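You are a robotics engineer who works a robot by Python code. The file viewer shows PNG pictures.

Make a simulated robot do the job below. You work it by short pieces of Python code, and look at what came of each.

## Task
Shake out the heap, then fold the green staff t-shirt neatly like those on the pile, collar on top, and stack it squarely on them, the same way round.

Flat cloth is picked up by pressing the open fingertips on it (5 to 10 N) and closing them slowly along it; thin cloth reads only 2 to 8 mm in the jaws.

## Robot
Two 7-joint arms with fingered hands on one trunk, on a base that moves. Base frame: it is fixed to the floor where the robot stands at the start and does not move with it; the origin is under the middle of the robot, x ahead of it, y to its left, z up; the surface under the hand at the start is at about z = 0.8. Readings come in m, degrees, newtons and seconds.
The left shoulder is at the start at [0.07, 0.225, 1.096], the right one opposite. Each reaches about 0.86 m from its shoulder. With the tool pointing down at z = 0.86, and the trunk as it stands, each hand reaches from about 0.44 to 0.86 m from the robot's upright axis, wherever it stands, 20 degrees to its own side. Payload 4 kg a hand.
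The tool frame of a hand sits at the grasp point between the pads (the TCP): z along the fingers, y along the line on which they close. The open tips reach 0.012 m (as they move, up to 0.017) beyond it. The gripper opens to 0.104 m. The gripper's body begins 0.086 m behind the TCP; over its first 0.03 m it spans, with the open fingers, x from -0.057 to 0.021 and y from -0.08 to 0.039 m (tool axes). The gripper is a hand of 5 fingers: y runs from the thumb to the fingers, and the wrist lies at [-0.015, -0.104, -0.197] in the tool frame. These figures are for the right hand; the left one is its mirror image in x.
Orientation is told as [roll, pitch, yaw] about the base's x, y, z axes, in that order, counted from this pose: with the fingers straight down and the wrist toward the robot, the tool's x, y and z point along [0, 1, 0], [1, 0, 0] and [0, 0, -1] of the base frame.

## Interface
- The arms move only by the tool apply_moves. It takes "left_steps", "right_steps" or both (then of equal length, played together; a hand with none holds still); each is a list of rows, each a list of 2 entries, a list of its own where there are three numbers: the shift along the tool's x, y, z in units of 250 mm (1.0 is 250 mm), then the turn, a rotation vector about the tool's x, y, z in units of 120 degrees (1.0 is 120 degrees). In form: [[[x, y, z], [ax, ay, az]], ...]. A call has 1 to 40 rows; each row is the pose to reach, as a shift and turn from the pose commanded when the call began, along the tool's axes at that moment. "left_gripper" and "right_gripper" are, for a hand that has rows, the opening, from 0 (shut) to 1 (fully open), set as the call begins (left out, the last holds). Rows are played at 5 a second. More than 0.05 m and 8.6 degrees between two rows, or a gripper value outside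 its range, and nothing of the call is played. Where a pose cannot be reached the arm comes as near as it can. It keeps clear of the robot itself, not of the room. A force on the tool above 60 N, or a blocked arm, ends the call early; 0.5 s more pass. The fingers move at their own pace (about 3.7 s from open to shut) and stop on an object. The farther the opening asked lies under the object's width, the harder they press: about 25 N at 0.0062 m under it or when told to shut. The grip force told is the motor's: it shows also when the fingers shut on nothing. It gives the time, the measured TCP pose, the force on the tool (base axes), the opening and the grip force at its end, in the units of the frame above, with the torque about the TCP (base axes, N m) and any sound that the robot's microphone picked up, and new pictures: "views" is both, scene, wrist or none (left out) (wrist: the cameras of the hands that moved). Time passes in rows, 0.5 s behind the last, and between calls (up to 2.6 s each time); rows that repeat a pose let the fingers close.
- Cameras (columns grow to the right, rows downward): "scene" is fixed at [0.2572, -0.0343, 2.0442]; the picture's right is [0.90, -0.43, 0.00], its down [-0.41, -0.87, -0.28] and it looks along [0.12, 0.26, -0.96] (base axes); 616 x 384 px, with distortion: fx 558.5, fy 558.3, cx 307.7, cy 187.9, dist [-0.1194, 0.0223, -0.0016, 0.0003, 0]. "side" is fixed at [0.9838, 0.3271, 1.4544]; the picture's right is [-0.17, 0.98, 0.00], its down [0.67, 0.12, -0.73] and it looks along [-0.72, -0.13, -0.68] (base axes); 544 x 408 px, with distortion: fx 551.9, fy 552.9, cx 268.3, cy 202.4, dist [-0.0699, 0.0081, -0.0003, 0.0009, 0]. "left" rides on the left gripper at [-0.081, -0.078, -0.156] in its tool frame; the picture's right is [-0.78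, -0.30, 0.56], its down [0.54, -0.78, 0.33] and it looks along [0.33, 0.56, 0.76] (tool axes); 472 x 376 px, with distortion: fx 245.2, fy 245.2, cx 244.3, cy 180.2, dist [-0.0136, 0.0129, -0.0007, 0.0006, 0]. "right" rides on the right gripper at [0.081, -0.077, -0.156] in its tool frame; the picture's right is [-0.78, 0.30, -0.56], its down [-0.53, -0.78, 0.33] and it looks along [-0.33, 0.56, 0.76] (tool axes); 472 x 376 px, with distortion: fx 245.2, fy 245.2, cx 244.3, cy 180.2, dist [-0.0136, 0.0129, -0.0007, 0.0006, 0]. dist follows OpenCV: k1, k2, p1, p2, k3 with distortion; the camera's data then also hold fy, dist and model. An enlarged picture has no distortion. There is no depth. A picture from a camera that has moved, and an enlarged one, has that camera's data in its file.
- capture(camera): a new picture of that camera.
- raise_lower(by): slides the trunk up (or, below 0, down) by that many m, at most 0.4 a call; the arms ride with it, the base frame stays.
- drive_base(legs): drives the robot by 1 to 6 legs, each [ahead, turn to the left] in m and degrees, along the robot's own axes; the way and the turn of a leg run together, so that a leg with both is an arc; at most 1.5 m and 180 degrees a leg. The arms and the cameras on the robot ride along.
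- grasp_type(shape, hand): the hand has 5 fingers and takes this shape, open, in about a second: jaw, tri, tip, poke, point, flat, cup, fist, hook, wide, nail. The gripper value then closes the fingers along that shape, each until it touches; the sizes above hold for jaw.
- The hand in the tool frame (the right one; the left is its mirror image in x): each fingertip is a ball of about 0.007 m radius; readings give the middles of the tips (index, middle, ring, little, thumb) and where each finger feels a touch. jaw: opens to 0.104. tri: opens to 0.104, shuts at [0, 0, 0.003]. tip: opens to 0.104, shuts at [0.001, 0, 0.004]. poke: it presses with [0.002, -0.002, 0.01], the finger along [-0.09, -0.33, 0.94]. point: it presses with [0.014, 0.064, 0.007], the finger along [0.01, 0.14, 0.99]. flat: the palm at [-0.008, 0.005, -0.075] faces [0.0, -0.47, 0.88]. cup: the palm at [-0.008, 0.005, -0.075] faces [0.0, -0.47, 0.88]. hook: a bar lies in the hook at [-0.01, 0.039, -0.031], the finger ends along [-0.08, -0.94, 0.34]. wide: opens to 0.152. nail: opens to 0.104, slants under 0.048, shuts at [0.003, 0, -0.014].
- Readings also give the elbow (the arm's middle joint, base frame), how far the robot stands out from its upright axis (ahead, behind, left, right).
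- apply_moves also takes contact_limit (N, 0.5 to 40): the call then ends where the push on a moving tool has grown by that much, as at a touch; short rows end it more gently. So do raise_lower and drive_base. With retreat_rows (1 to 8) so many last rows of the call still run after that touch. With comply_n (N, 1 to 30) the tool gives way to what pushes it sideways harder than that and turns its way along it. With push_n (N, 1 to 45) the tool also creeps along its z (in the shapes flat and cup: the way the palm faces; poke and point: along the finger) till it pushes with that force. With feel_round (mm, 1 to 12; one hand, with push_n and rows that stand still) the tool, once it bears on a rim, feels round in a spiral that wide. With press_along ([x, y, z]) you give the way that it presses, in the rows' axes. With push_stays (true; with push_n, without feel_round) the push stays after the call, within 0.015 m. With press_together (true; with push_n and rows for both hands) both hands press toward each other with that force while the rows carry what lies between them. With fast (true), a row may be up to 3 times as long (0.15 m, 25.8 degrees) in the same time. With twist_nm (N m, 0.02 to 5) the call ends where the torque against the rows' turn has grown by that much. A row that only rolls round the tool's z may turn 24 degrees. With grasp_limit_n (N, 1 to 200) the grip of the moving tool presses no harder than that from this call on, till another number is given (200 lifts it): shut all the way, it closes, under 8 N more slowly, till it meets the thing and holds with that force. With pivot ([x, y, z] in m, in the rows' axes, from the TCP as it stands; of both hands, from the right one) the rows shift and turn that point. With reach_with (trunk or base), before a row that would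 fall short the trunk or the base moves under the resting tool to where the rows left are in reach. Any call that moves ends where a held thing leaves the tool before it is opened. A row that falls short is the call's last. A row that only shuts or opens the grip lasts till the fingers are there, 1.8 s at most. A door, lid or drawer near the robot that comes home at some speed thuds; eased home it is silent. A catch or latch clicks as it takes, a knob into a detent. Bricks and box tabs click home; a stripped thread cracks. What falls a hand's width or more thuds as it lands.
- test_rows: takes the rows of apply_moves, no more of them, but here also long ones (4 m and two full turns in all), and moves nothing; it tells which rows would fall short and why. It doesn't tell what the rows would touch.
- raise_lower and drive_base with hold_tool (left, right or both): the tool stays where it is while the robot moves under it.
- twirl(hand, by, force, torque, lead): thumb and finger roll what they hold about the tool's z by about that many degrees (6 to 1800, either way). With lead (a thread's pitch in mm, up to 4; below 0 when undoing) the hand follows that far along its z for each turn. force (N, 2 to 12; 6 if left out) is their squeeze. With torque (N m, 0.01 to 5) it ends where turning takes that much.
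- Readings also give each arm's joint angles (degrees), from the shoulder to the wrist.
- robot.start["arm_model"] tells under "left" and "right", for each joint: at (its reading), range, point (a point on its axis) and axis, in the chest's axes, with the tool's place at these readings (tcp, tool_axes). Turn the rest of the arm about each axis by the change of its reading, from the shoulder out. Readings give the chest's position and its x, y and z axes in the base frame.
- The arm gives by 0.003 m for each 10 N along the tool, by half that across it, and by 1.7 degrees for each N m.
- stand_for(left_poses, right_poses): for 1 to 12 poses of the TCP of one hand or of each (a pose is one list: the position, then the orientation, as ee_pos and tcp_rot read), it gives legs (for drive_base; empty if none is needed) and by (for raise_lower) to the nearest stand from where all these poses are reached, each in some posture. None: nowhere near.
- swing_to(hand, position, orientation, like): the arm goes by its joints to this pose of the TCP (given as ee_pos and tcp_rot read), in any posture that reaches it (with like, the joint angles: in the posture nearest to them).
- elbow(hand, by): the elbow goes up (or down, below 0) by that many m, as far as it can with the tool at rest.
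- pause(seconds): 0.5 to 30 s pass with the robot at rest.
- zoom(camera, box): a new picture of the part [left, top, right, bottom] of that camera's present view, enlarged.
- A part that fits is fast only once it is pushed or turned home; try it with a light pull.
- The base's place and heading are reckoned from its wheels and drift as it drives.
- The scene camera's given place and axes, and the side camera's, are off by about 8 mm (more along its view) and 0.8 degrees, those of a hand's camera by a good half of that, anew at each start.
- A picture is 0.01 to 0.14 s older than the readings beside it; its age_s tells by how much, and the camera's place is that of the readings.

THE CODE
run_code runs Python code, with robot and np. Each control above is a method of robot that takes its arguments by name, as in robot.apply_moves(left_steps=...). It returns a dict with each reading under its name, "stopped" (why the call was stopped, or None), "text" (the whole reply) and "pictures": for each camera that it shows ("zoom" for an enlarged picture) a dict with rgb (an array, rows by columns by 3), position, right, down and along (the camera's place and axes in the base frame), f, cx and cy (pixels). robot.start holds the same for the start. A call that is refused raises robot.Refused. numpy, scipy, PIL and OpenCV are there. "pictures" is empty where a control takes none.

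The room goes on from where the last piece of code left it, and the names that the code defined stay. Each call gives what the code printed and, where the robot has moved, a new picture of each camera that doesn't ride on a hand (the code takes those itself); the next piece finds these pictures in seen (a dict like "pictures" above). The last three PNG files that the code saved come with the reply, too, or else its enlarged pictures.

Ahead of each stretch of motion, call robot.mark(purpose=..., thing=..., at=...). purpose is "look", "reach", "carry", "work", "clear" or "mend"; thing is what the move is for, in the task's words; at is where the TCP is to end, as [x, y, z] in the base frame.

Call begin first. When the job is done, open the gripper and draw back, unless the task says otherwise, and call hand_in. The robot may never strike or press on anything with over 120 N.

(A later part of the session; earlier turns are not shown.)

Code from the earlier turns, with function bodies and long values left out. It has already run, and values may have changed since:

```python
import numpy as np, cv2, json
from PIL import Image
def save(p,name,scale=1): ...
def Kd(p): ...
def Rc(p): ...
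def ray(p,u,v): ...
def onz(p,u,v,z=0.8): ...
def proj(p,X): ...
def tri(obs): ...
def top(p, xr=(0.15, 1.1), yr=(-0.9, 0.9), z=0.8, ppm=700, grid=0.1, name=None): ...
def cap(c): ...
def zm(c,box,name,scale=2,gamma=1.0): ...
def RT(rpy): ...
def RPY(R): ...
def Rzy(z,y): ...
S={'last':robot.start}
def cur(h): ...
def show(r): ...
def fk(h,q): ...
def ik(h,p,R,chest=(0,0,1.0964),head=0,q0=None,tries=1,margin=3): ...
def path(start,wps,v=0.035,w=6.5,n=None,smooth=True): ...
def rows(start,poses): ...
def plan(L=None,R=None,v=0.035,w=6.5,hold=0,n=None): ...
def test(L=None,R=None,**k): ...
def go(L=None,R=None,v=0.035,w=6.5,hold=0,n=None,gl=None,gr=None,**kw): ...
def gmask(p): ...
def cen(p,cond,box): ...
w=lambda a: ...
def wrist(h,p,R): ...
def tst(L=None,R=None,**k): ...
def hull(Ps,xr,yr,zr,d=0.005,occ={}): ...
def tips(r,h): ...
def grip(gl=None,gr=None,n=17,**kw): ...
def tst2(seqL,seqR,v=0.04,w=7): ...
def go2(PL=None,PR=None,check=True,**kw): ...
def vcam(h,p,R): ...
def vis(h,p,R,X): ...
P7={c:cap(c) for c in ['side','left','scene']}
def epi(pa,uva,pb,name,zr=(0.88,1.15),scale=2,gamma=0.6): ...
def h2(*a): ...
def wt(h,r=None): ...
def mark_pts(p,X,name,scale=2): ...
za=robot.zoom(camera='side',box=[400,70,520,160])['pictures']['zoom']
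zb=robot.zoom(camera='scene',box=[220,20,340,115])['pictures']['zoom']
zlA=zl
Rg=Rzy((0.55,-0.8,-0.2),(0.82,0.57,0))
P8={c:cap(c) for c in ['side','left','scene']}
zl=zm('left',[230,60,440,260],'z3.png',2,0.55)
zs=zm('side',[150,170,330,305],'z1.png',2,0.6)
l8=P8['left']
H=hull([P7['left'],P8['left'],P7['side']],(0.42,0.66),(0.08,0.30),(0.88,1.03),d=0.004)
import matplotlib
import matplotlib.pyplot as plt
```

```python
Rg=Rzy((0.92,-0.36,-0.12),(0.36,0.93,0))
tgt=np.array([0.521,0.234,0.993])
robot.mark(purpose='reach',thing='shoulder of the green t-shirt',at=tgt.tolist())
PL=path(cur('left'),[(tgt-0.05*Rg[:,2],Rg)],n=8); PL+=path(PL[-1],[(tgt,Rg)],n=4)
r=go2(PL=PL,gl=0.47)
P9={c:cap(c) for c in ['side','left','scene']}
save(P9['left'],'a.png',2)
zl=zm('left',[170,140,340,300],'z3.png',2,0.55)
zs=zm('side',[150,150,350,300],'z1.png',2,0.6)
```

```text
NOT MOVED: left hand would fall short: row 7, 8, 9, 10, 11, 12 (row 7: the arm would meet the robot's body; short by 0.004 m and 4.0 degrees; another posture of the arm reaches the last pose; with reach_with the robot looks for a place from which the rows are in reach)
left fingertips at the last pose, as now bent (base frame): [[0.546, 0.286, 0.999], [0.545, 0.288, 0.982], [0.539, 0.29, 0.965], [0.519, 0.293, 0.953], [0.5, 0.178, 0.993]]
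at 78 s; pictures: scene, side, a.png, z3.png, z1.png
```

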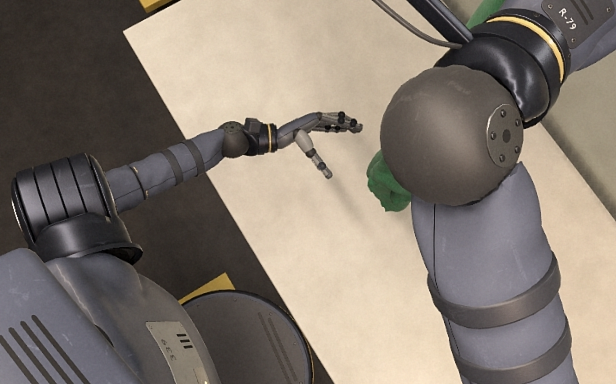

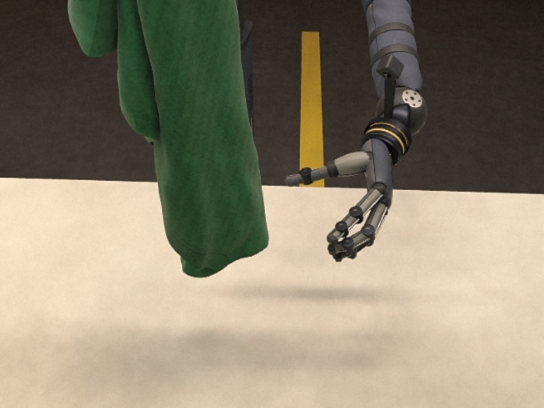

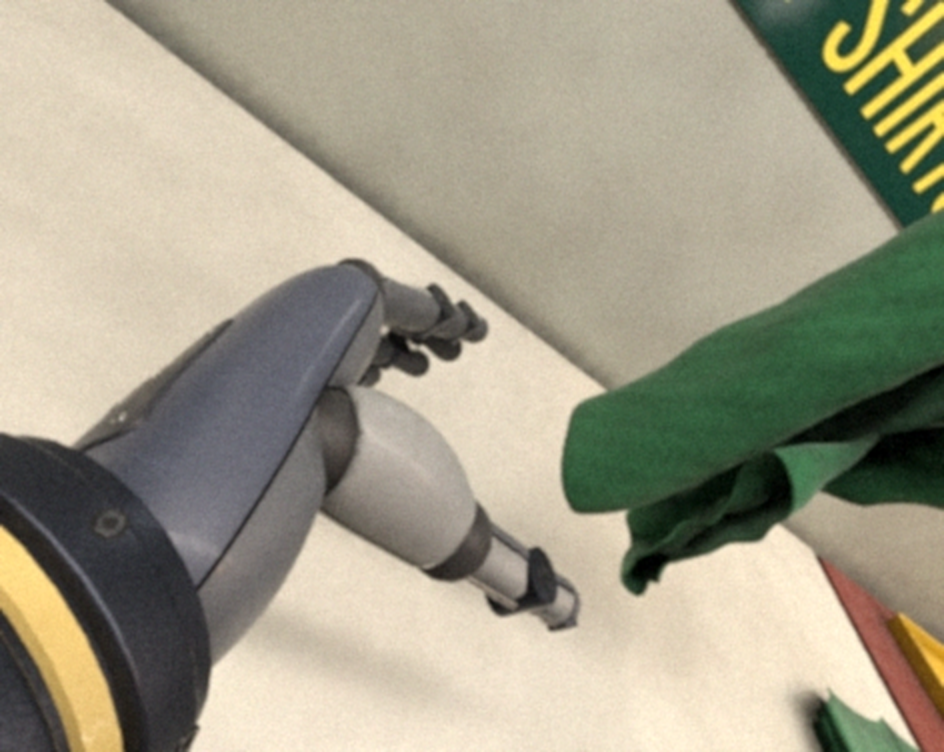

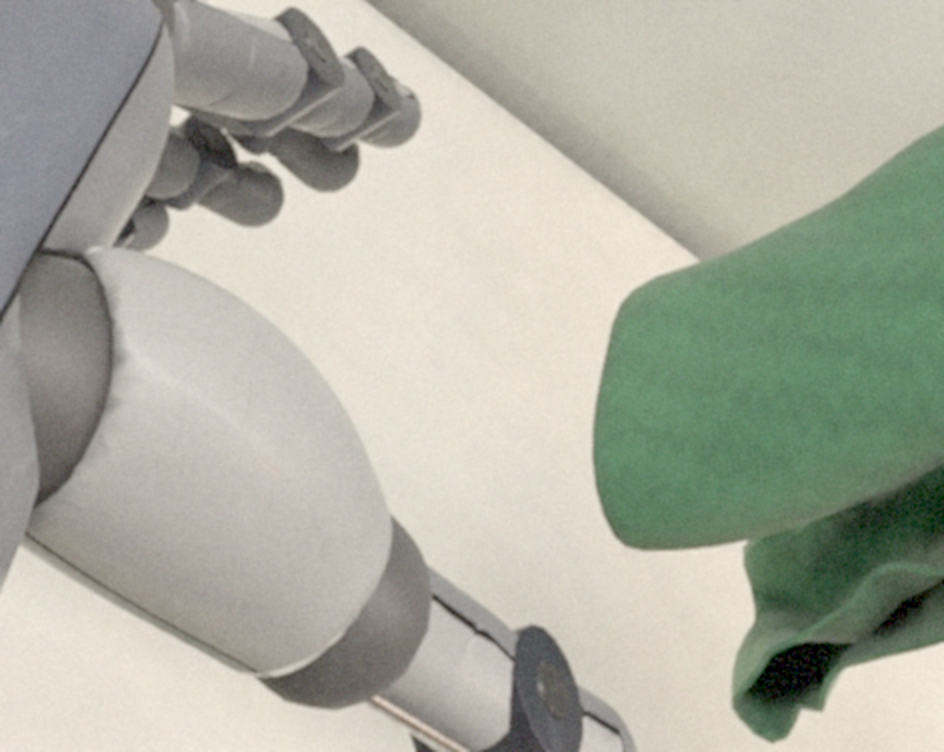

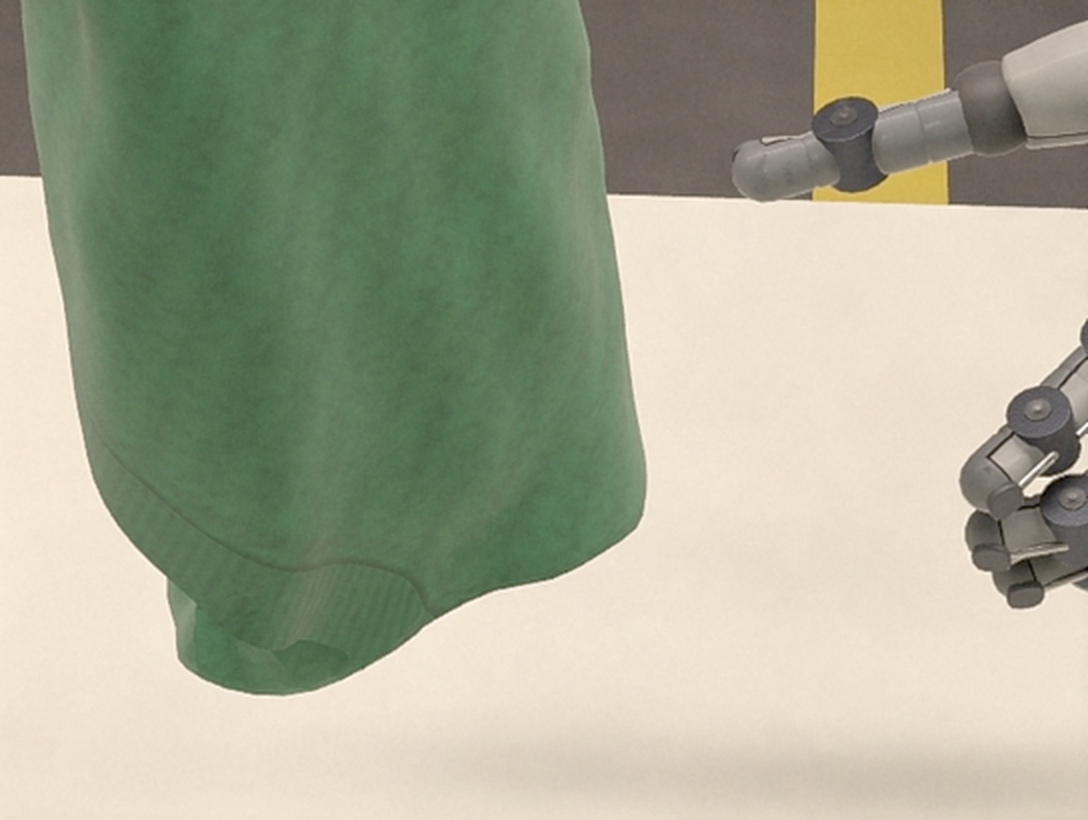

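```python
def chk(PL=None,PR=None):
    a={}
    if PL is not None and PR is not None:
        n=max(len(PL),len(PR)); PL=PL+[PL[-1]]*(n-len(PL)); PR=PR+[PR[-1]]*(n-len(PR))
        k=max(1,int(np.ceil(n/40))); PL=PL[::-1][::k][::-1]; PR=PR[::-1][::k][::-1]
    if PL is not None:
        k=max(1,int(np.ceil(len(PL)/40))); a['left_steps']=rows(cur('left'),PL[::-1][::k][::-1])
    if PR is not None:
        k=max(1,int(np.ceil(len(PR)/40))); a['right_steps']=rows(cur('right'),PR[::-1][::k][::-1])
    t=robot.test_rows(**a)['text']
    return ' | '.join(l[:230] for l in t.split('\n') if 'fingertips' not in l)
for ang,dz,back in [(30,-0.15,0.035),(35,-0.15,0.035),(40,-0.15,0.035),(30,-0.3,0.035)]:
    a=np.radians(ang); Rg=Rzy((np.cos(a),-np.sin(a),dz),(np.sin(a),np.cos(a),0))
    PL=path(cur('left'),[(tgt-back*Rg[:,2],Rg)],n=8); PL+=path(PL[-1],[(tgt,Rg)],n=3)
    print(ang,dz,chk(PL))
```

```text
30 -0.15 every row is in reach
35 -0.15 every row is in reach
40 -0.15 every row is in reach
30 -0.3 every row is in reach
at 80 s; pictures: scene, side
```

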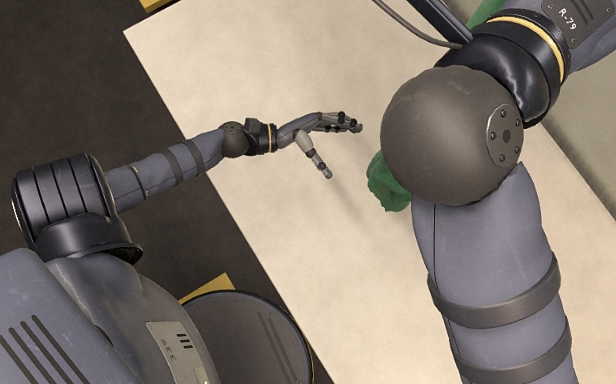

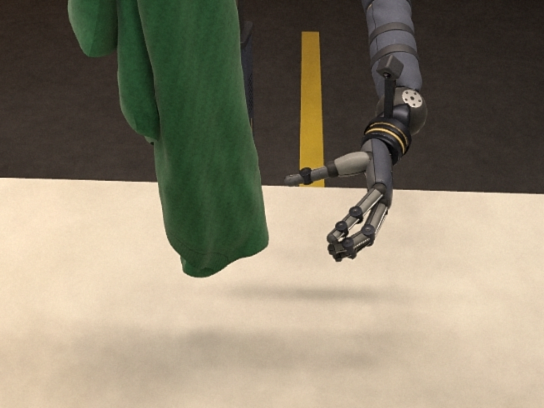

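```python
a=np.radians(30); Rg=Rzy((np.cos(a),-np.sin(a),-0.15),(np.sin(a),np.cos(a),0))
tgt=np.array([0.521,0.233,0.993])
robot.mark(purpose='reach',thing='shoulder of the green t-shirt',at=tgt.tolist())
PL=path(cur('left'),[(tgt-0.035*Rg[:,2],Rg)],n=8); PL+=path(PL[-1],[(tgt,Rg)],n=3)
r=go2(PL=PL,gl=0.47)
P9={c:cap(c) for c in ['side','left','scene']}
save(P9['left'],'a.png',2)
zl=zm('left',[170,140,340,300],'z3.png',2,0.55)
zs=zm('side',[150,150,350,300],'z1.png',2,0.6)
```

```text
t 83.2 stopped: None
  left [0.5213, 0.2324, 0.9934] [-81.4, -0.1, 60.0] F [1.3, -0.3, -1.7] open 0.0485 grip 0.1 q [-14.0, -8.0, 11.3, 90.1, 147.4, -9.4, -68.5]
  right [0.5525, 0.1409, 1.6993] [30.1, -34.8, -0.2] F [-0.7, -1.3, -3.4] open 0.0 grip 24.7 q [116.5, 1.8, -57.4, 77.7, -132.2, 79.9, -105.1]
  base [-0.0001, -0.0002, -0.1] chest [0.0006, -0.0002, 1.4309]
at 84 s; pictures: scene, side, a.png, z3.png, z1.png
```

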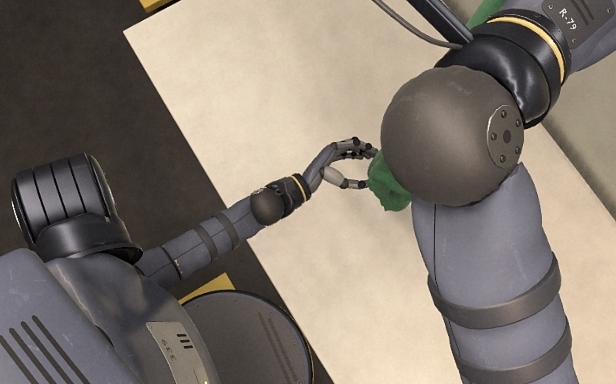

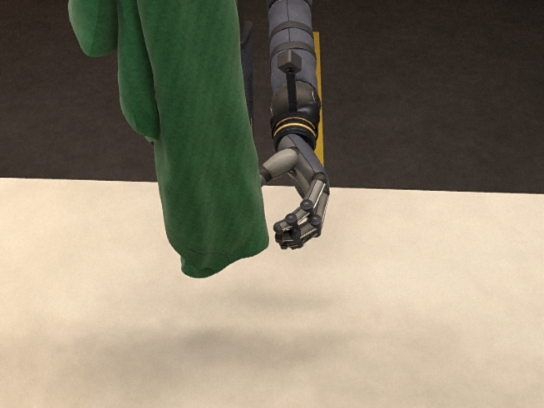

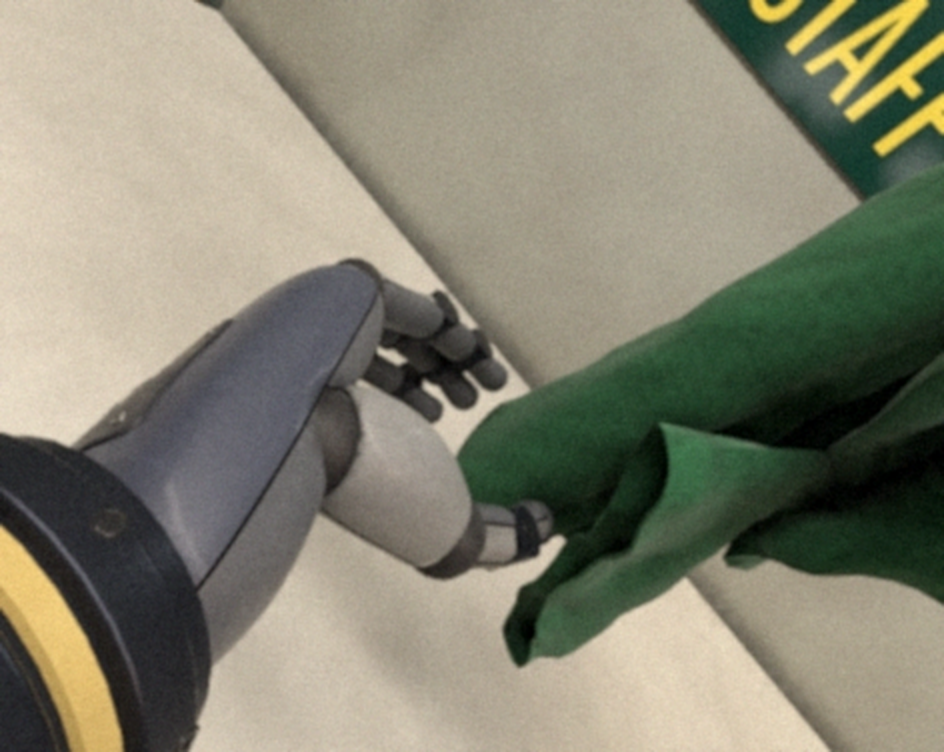

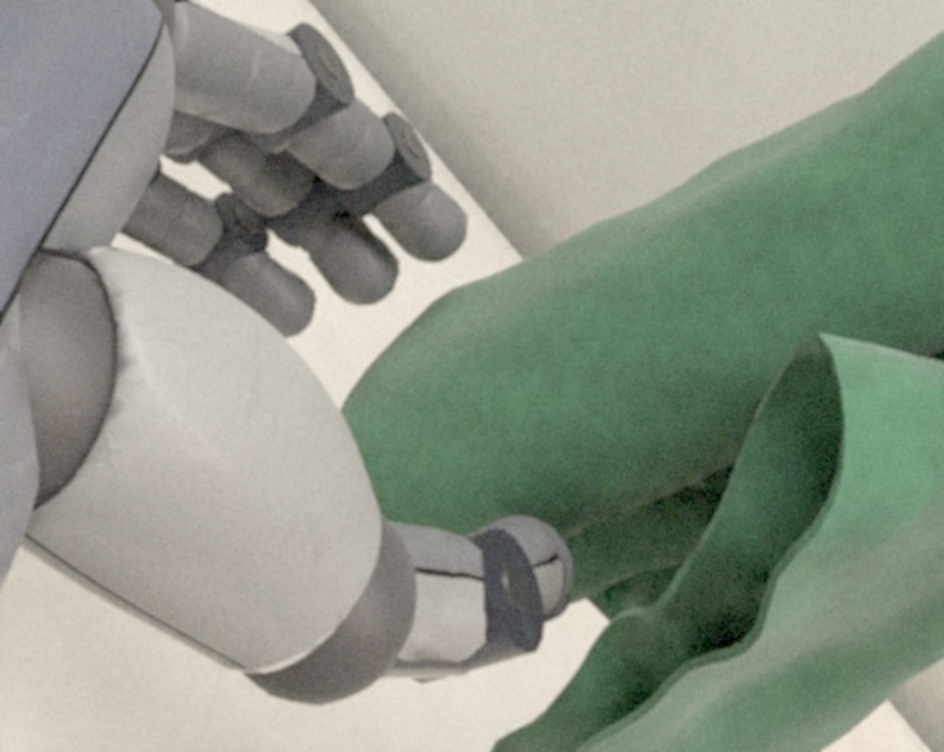

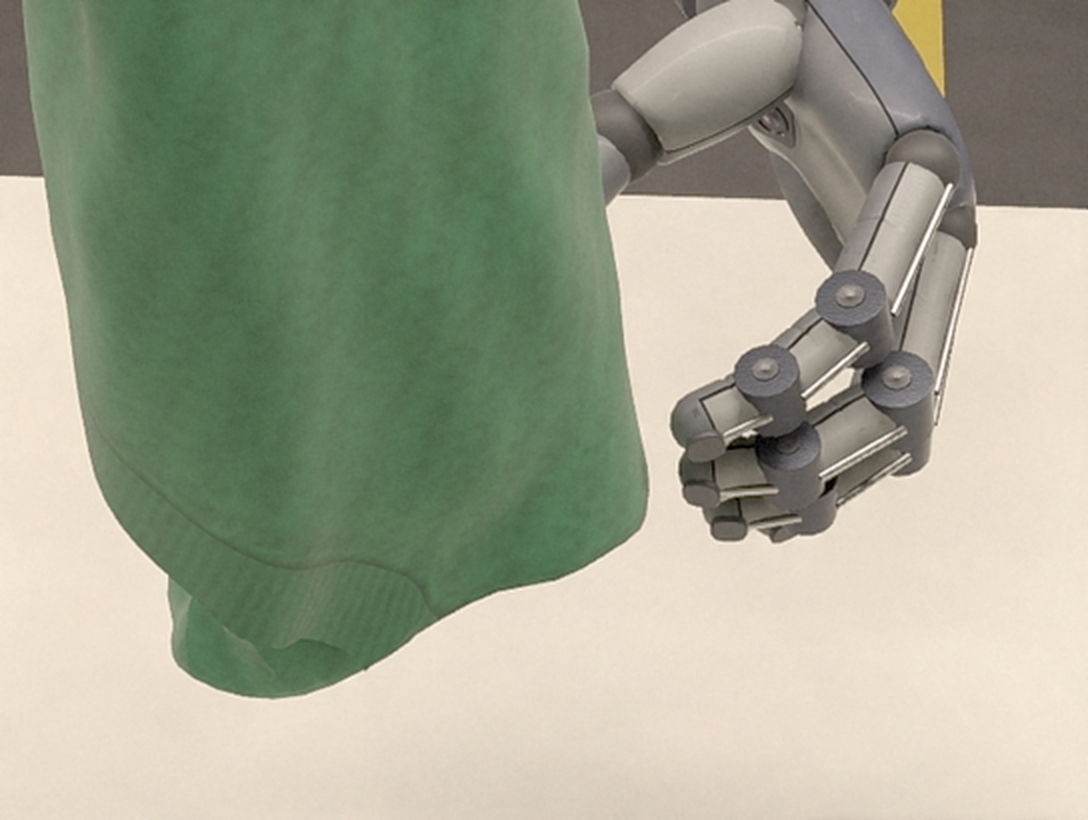

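```python
t2=tgt+0.008*Rg[:,2]+[0,0,0.003]
PL=path(cur('left'),[(t2,Rg)],n=2); PL+=[PL[-1]]*9
r=go2(PL=PL,gl=0.0); print(tips(r,'left'))
zl=zm('left',[170,140,340,300],'z3.png',2,0.55)
zs=zm('side',[150,150,350,300],'z1.png',2,0.6)
```

```text
t 87.0 stopped: None
  left [0.5277, 0.2296, 0.9947] [-81.4, -0.1, 60.0] F [1.8, 2.0, -0.3] open 0.0 grip 25.2 q [-13.1, -8.3, 11.2, 89.6, 146.9, -8.9, -68.5]
  right [0.5522, 0.1415, 1.6995] [30.0, -34.8, -0.2] F [-0.3, -1.7, -3.5] open 0.0 grip 24.8 q [116.5, 1.8, -57.4, 77.7, -132.2, 79.9, -105.1]
  base [-0.0001, -0.0002, -0.1] chest [0.0004, 0.0002, 1.431]
[[-0.008   0.003   0.0043]
 [ 0.0081  0.0032  0.005 ]
 [ 0.0276  0.0001  0.0002]
 [ 0.0425  0.001  -0.0123]
 [-0.0012 -0.0125  0.0039]]
at 87 s; pictures: scene, side, z3.png, z1.png
```

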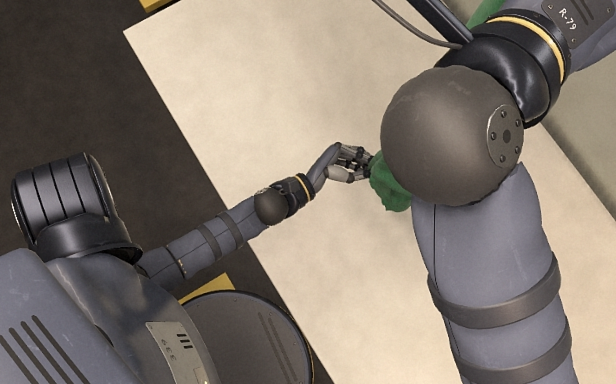

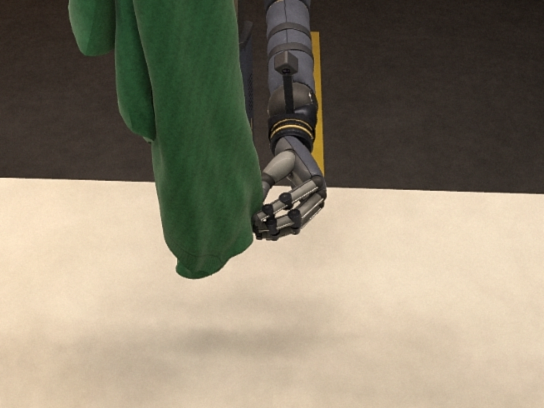

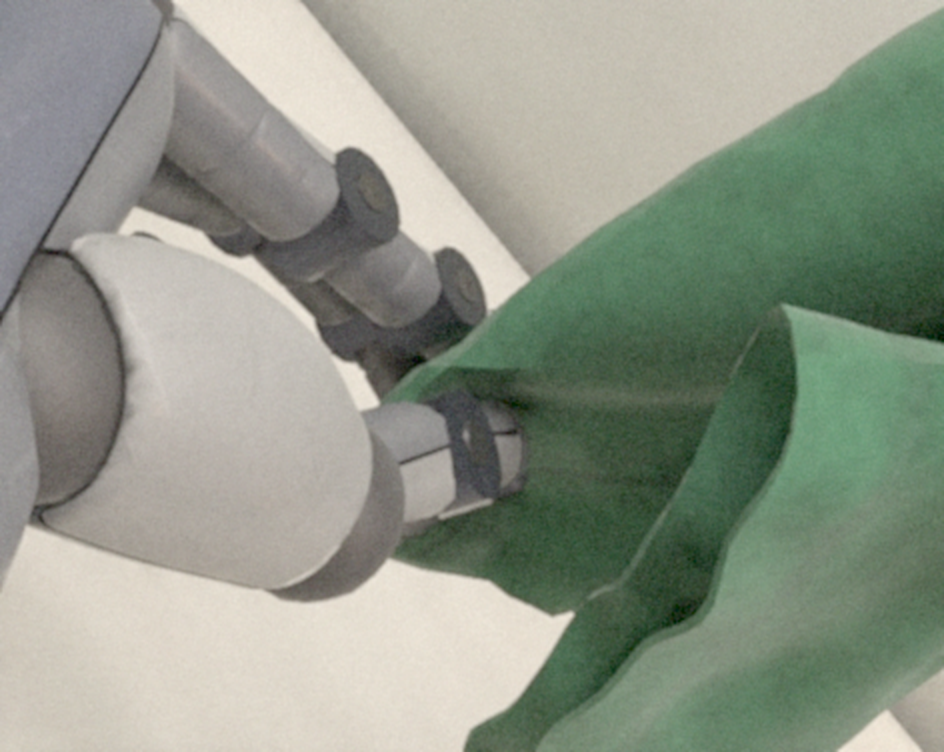

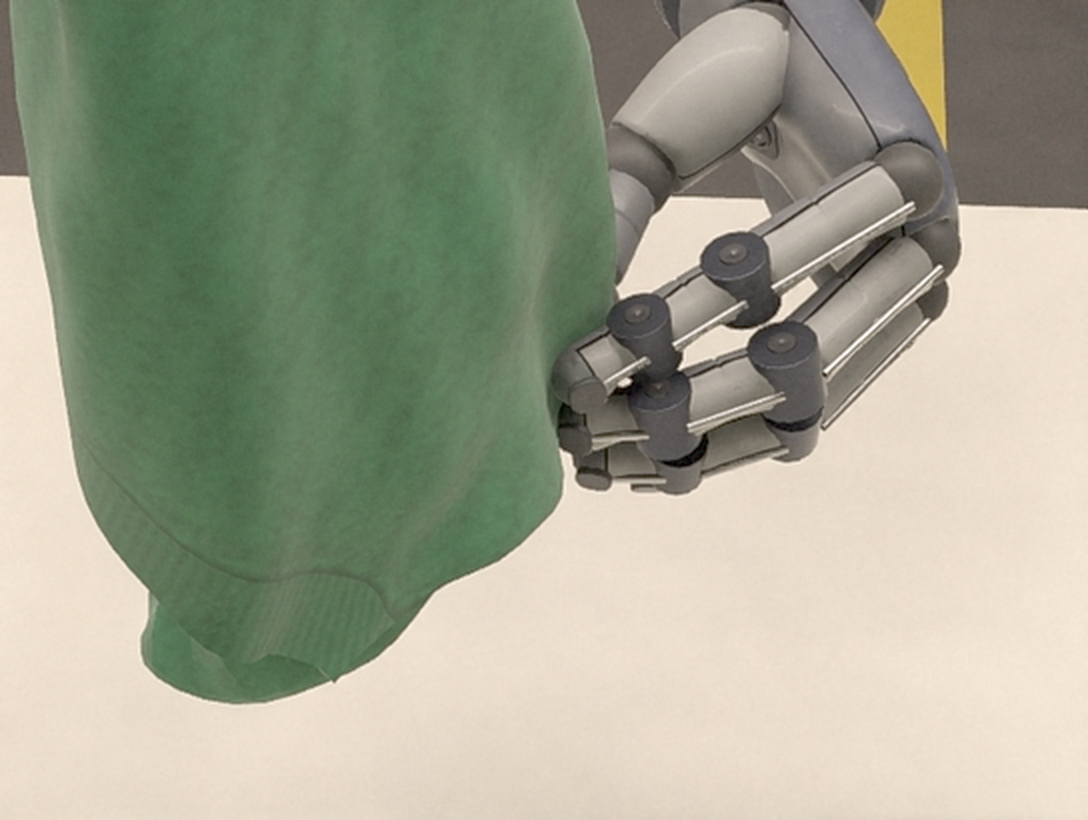

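```python
sl,sr=cur('left'),cur('right')
PL=path(sl,[([0.59,0.30,1.08],RT([-65,-5,35])),([0.59,0.40,1.36],RT([-35,-10,10]))],n=16)
PR=path(sr,[([0.58,0.0,1.62],None),([0.60,-0.16,1.38],RT([35,-15,-10]))],n=16)
print(max(np.linalg.norm(a[0]-b[0]) for a,b in zip(PL,PR)))
robot.mark(purpose='work',thing='green t-shirt, spread between the hands',at=[0.59,0.40,1.36])
r=go2(PL,PR)
P10={c:cap(c) for c in ['side','left','scene','right']}
save(P10['left'],'a.png',2);save(P10['right'],'b.png',2)
```

```text
0.6942393385124708
NOT MOVED: left hand would fall short: row 13 (row 13: joint 3, 5 at its end (1 is at the shoulder); short by 0.033 m and 4.0 degrees; another posture of the arm reaches the last pose; with reach_with the robot looks for a place from which the rows are in reach)
left fingertips at the last pose, as now bent (base frame): [[0.595, 0.394, 1.36], [0.594, 0.405, 1.351], [0.589, 0.424, 1.343], [0.587, 0.442, 1.345], [0.58, 0.396, 1.354]]
right fingertips at the last pose, as now bent (base frame): [[0.605, -0.154, 1.382], [0.604, -0.167, 1.372], [0.601, -0.184, 1.366], [0.599, -0.204, 1.367], [0.591, -0.157, 1.375]]
at 87 s; pictures: scene, side, a.png, b.png
```

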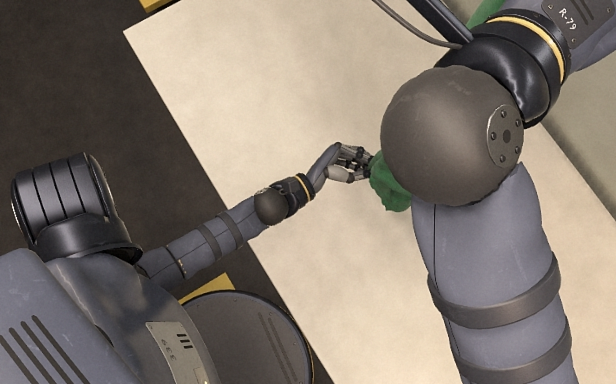

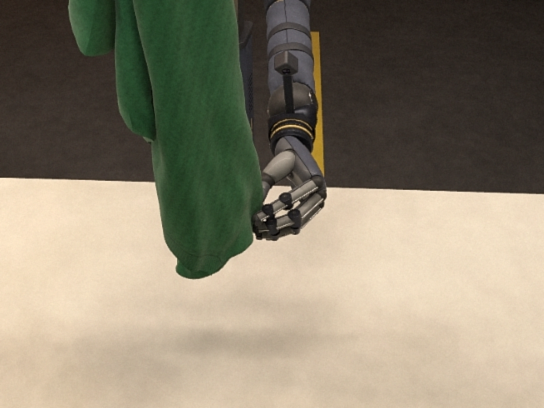

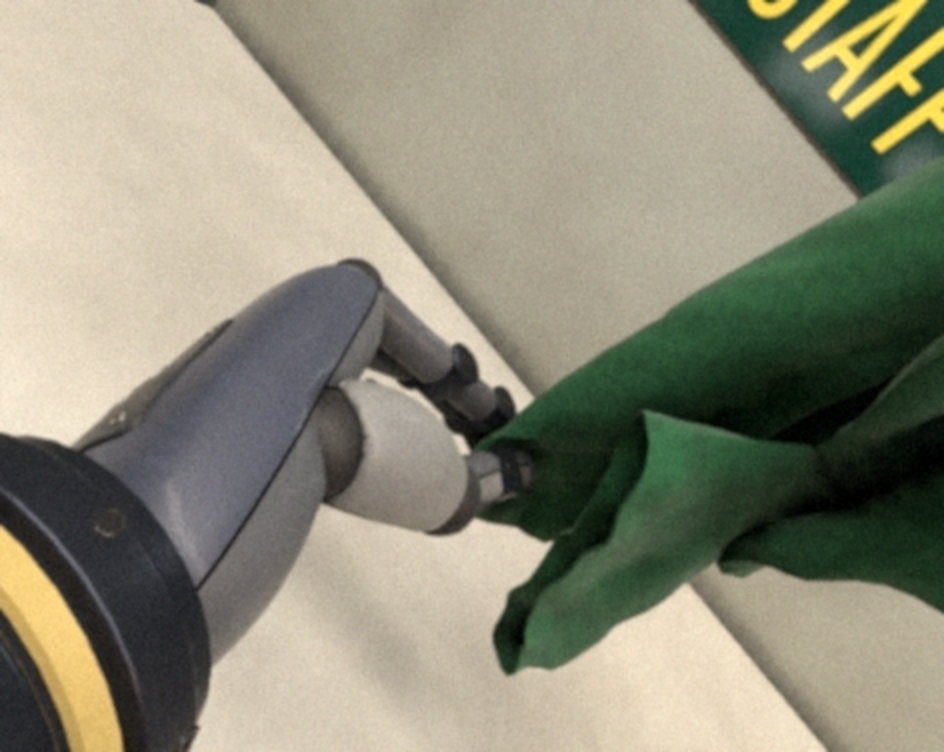

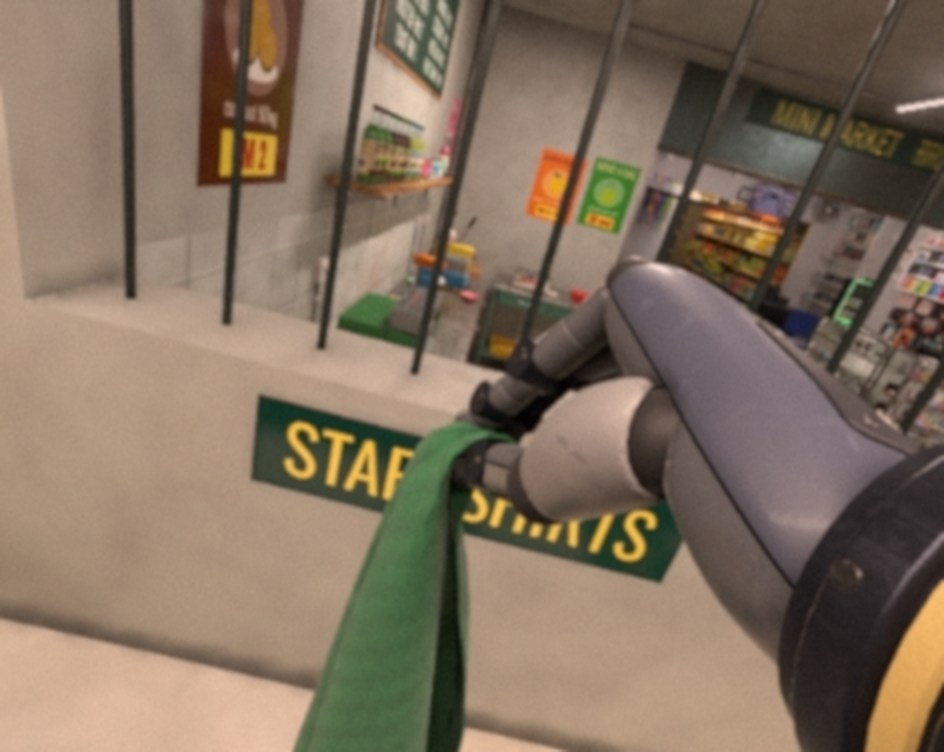

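```python
for mid,rm,end,re,top_,rt in [([0.59,0.32,1.08],(-60,-10,25),[0.57,0.42,1.36],(-30,-15,-5),[0.52,0.22,1.55],(-25,-30,-10)),
     ([0.57,0.32,1.08],(-55,-10,20),[0.55,0.42,1.36],(-20,-15,-10),[0.52,0.22,1.55],(-15,-30,-15)),
     ([0.59,0.32,1.08],(-70,-10,30),[0.57,0.42,1.36],(-45,-20,0),[0.52,0.22,1.55],(-30,-35,-10))]:
    PL=path(sl,[(mid,RT(rm)),(end,RT(re))],n=16); PL+=path(PL[-1],[(top_,RT(rt))],n=8)
    print(chk(PL))
```

```text
every row is in reach
every row is in reach
every row is in reach
at 87 s; pictures: scene, side
```

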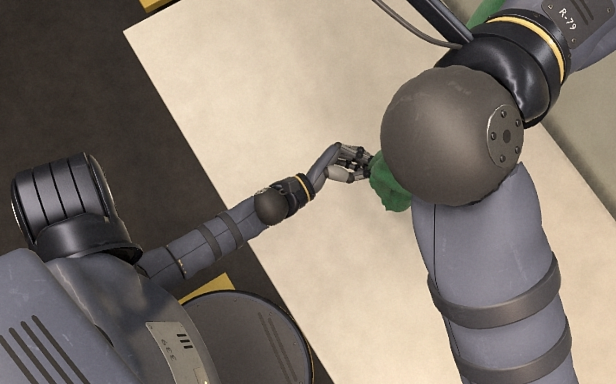

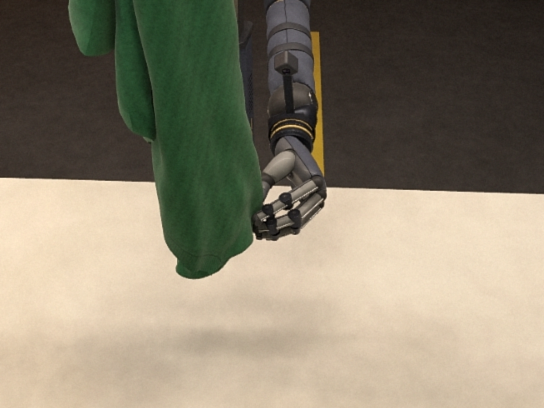

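```python
PL=path(sl,[([0.57,0.32,1.08],RT([-55,-10,20])),([0.55,0.42,1.36],RT([-20,-15,-10]))],n=16)
PR=path(sr,[([0.57,0.02,1.60],None),([0.58,-0.15,1.38],RT([35,-15,-10]))],n=16)
print(max(np.linalg.norm(a[0]-b[0]) for a,b in zip(PL,PR)))
robot.mark(purpose='work',thing='green t-shirt, spread between the hands',at=[0.55,0.42,1.36])
r=go2(PL,PR)
P10={c:cap(c) for c in ['side','left','scene','right']}
save(P10['left'],'a.png',2);save(P10['right'],'b.png',2)
```

```text
0.696194361559528
t 90.7 stopped: None
  left [0.55, 0.4205, 1.3594] [-20.3, -14.7, -9.7] F [0.0, 0.2, -2.3] open 0.0 grip 25.2 q [58.5, 83.2, -41.8, 93.5, 108.3, -55.6, -0.5]
  right [0.5805, -0.1518, 1.3802] [35.1, -15.0, -9.6] F [-1.2, 0.4, -2.7] open 0.0 grip 24.5 q [72.2, 56.2, -54.6, 119.3, -126.7, 63.0, -100.7]
  base [-0.0001, -0.0002, -0.1] chest [0.0004, -0.0007, 1.4312]
at 91 s; pictures: scene, side, a.png, b.png
```

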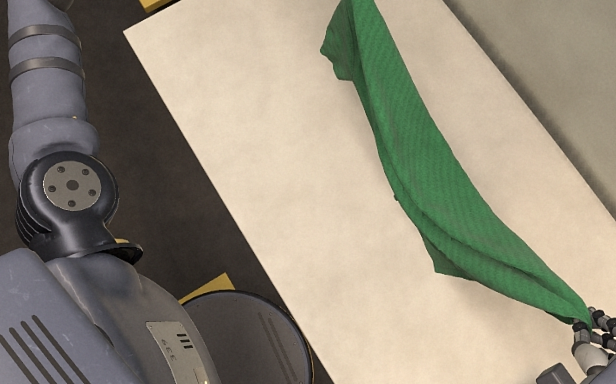

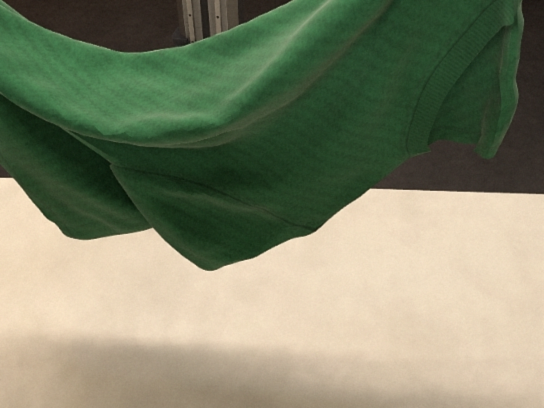

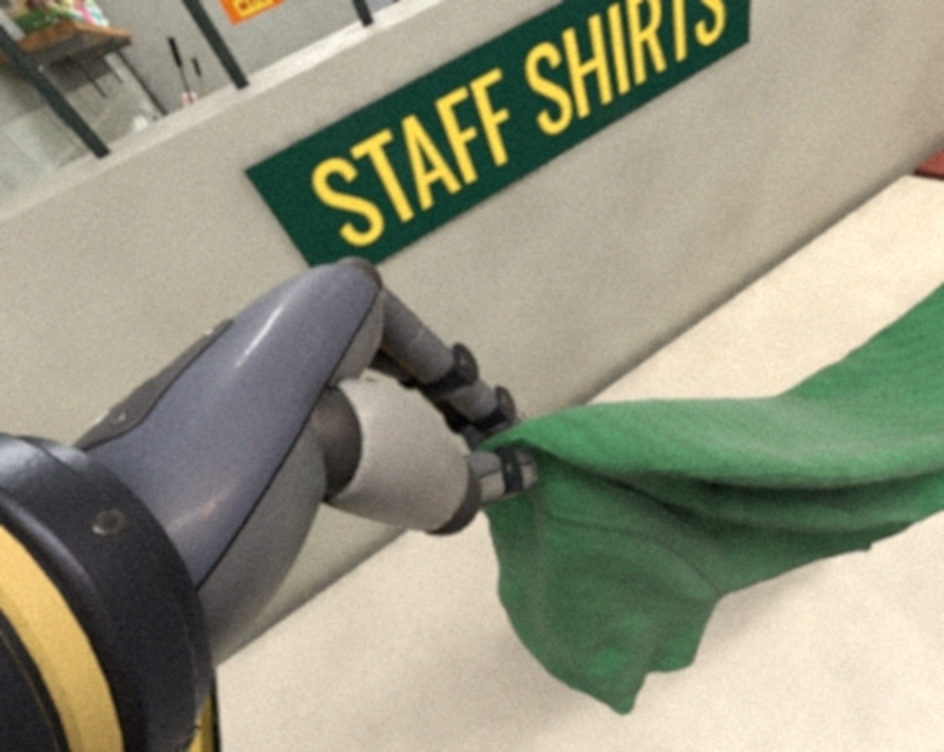

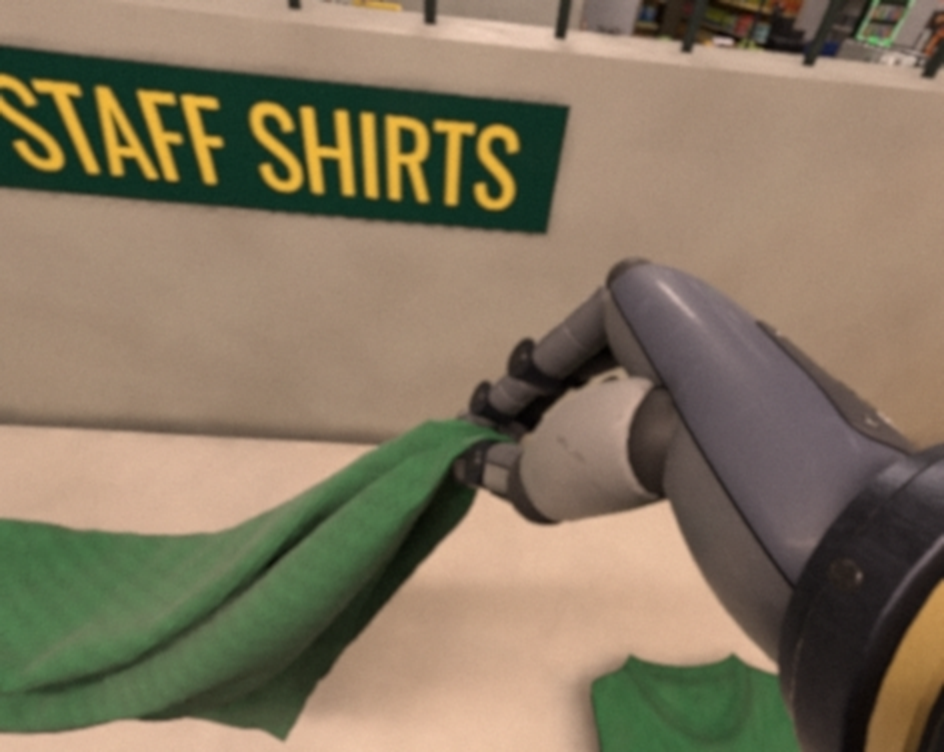

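```python
zs=zm('side',[90,0,544,300],'z1.png',2,0.6)
sl,sr=cur('left'),cur('right')
PL=path(sl,[([0.52,0.22,1.57],RT([-15,-25,-35]))],n=14)
PR=path(sr,[([0.55,-0.07,1.20],RT([45,-15,-10]))],n=8); PR+=path(PR[-1],[([0.47,-0.13,1.18],RT([55,-25,-5]))],n=6)
robot.mark(purpose='work',thing='green t-shirt, hang it from one shoulder',at=[0.52,0.22,1.57])
r=go2(PL,PR,gr=0.7)
r=robot.pause(seconds=1.5); S['last']=r
P11={c:cap(c) for c in ['side','left','scene','right']}
save(P11['left'],'a.png',2);save(P11['right'],'b.png',2)
```

```text
t 96.3 stopped: None
  left [0.5197, 0.2203, 1.5692] [-14.8, -25.1, -35.2] F [0.3, 0.6, 0.3] open 0.0 grip 24.9 q [91.4, 56.7, -39.8, 96.2, 102.8, -77.2, 12.2]
  right [0.4688, -0.1287, 1.18] [54.9, -24.8, -5.3] F [-0.1, -1.7, -3.4] open 0.0718 grip 0.1 q [-4.0, 51.9, -22.8, 126.2, -156.7, 14.1, -110.0]
  base [-0.0001, -0.0002, -0.1] chest [0.0007, 0.0002, 1.4323]
at 98 s; pictures: scene, side, z1.png, a.png, b.png
```

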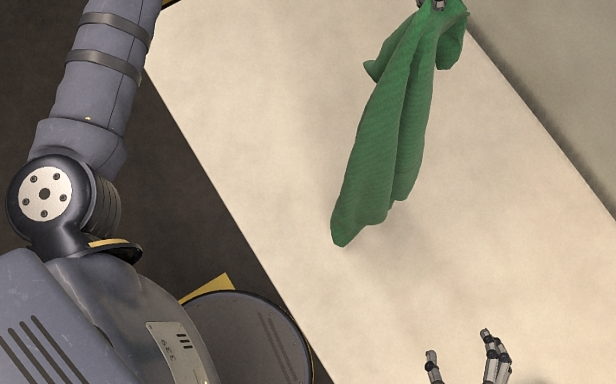

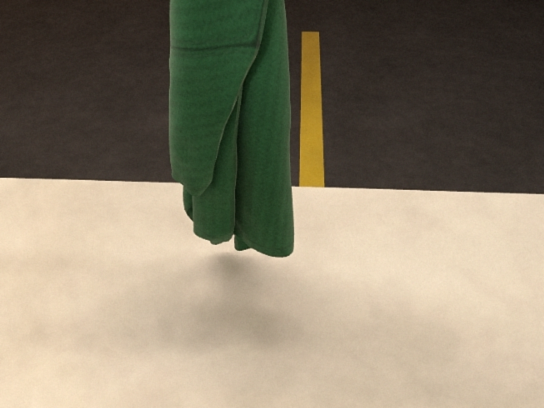

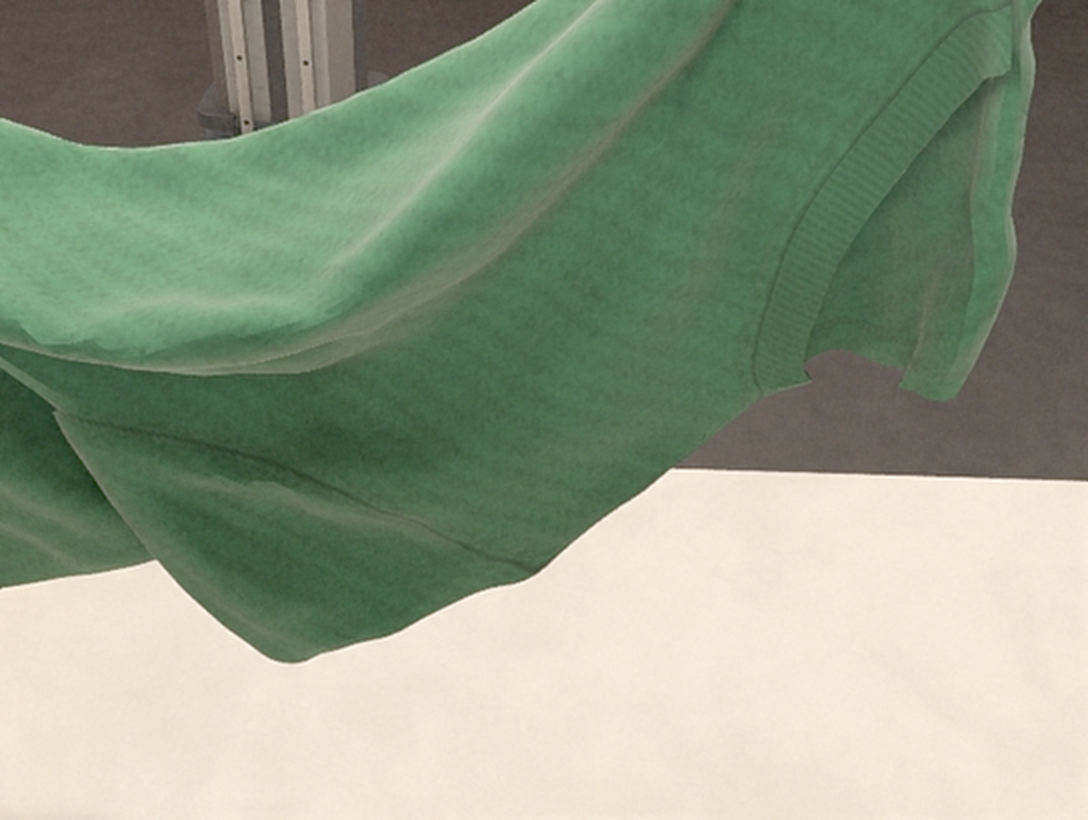

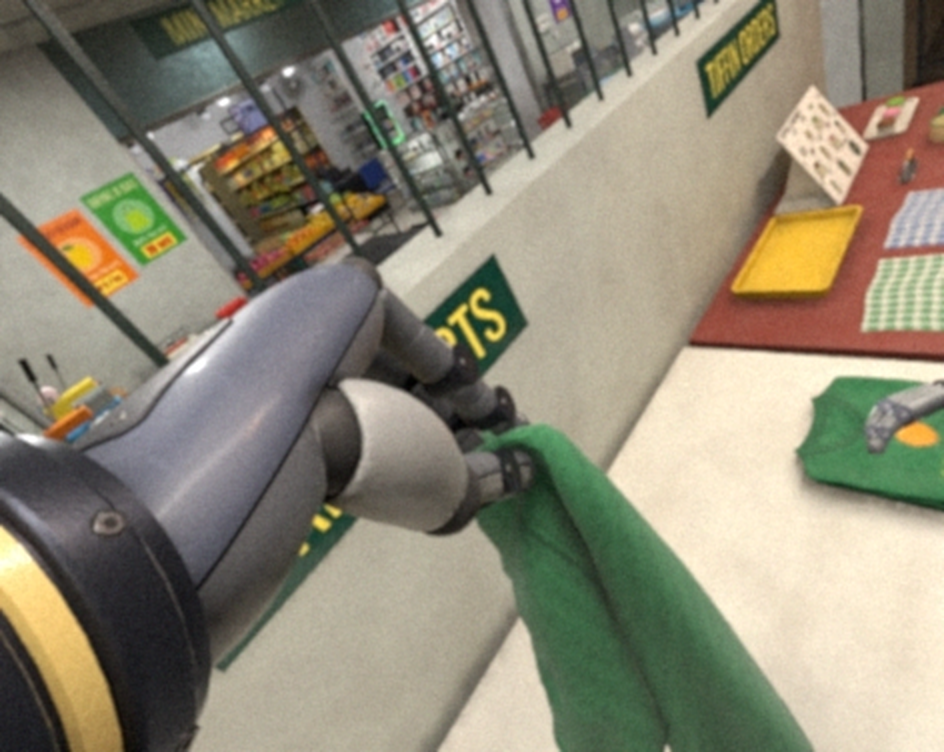

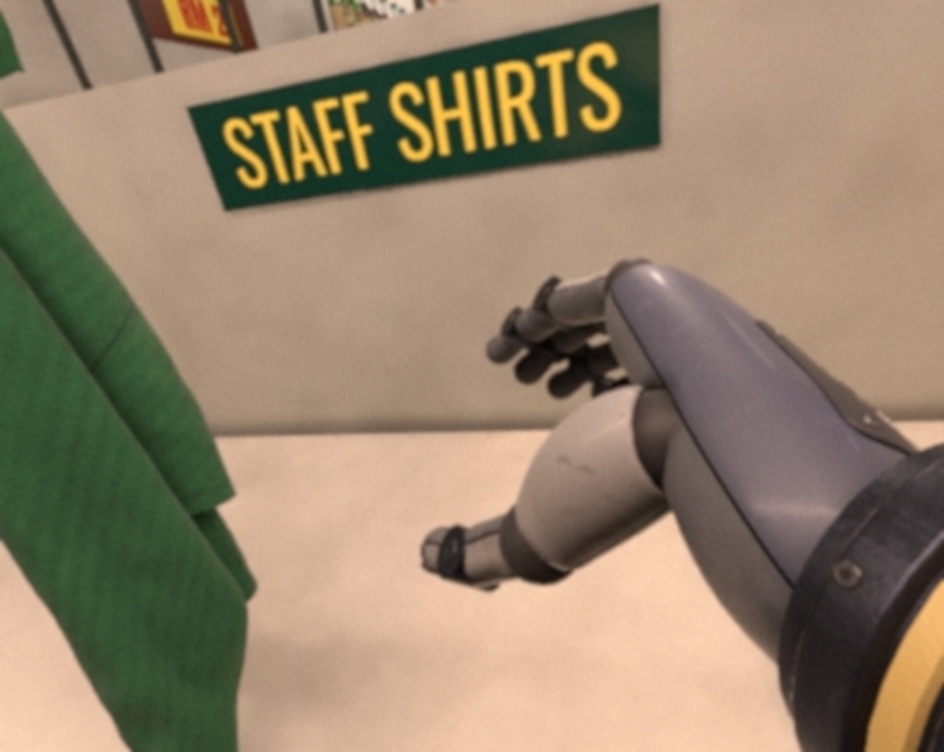

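```python
P11={c:cap(c) for c in ['side','left','scene','right']}
zs=zm('side',[100,0,370,210],'z1.png',2,0.6)
zc=zm('scene',[320,0,500,250],'z2.png',2,0.6)
zr=zm('right',[0,80,220,310],'z3.png',2,0.6)
```

```text
at 100 s; pictures: z1.png, z2.png, z3.png
```

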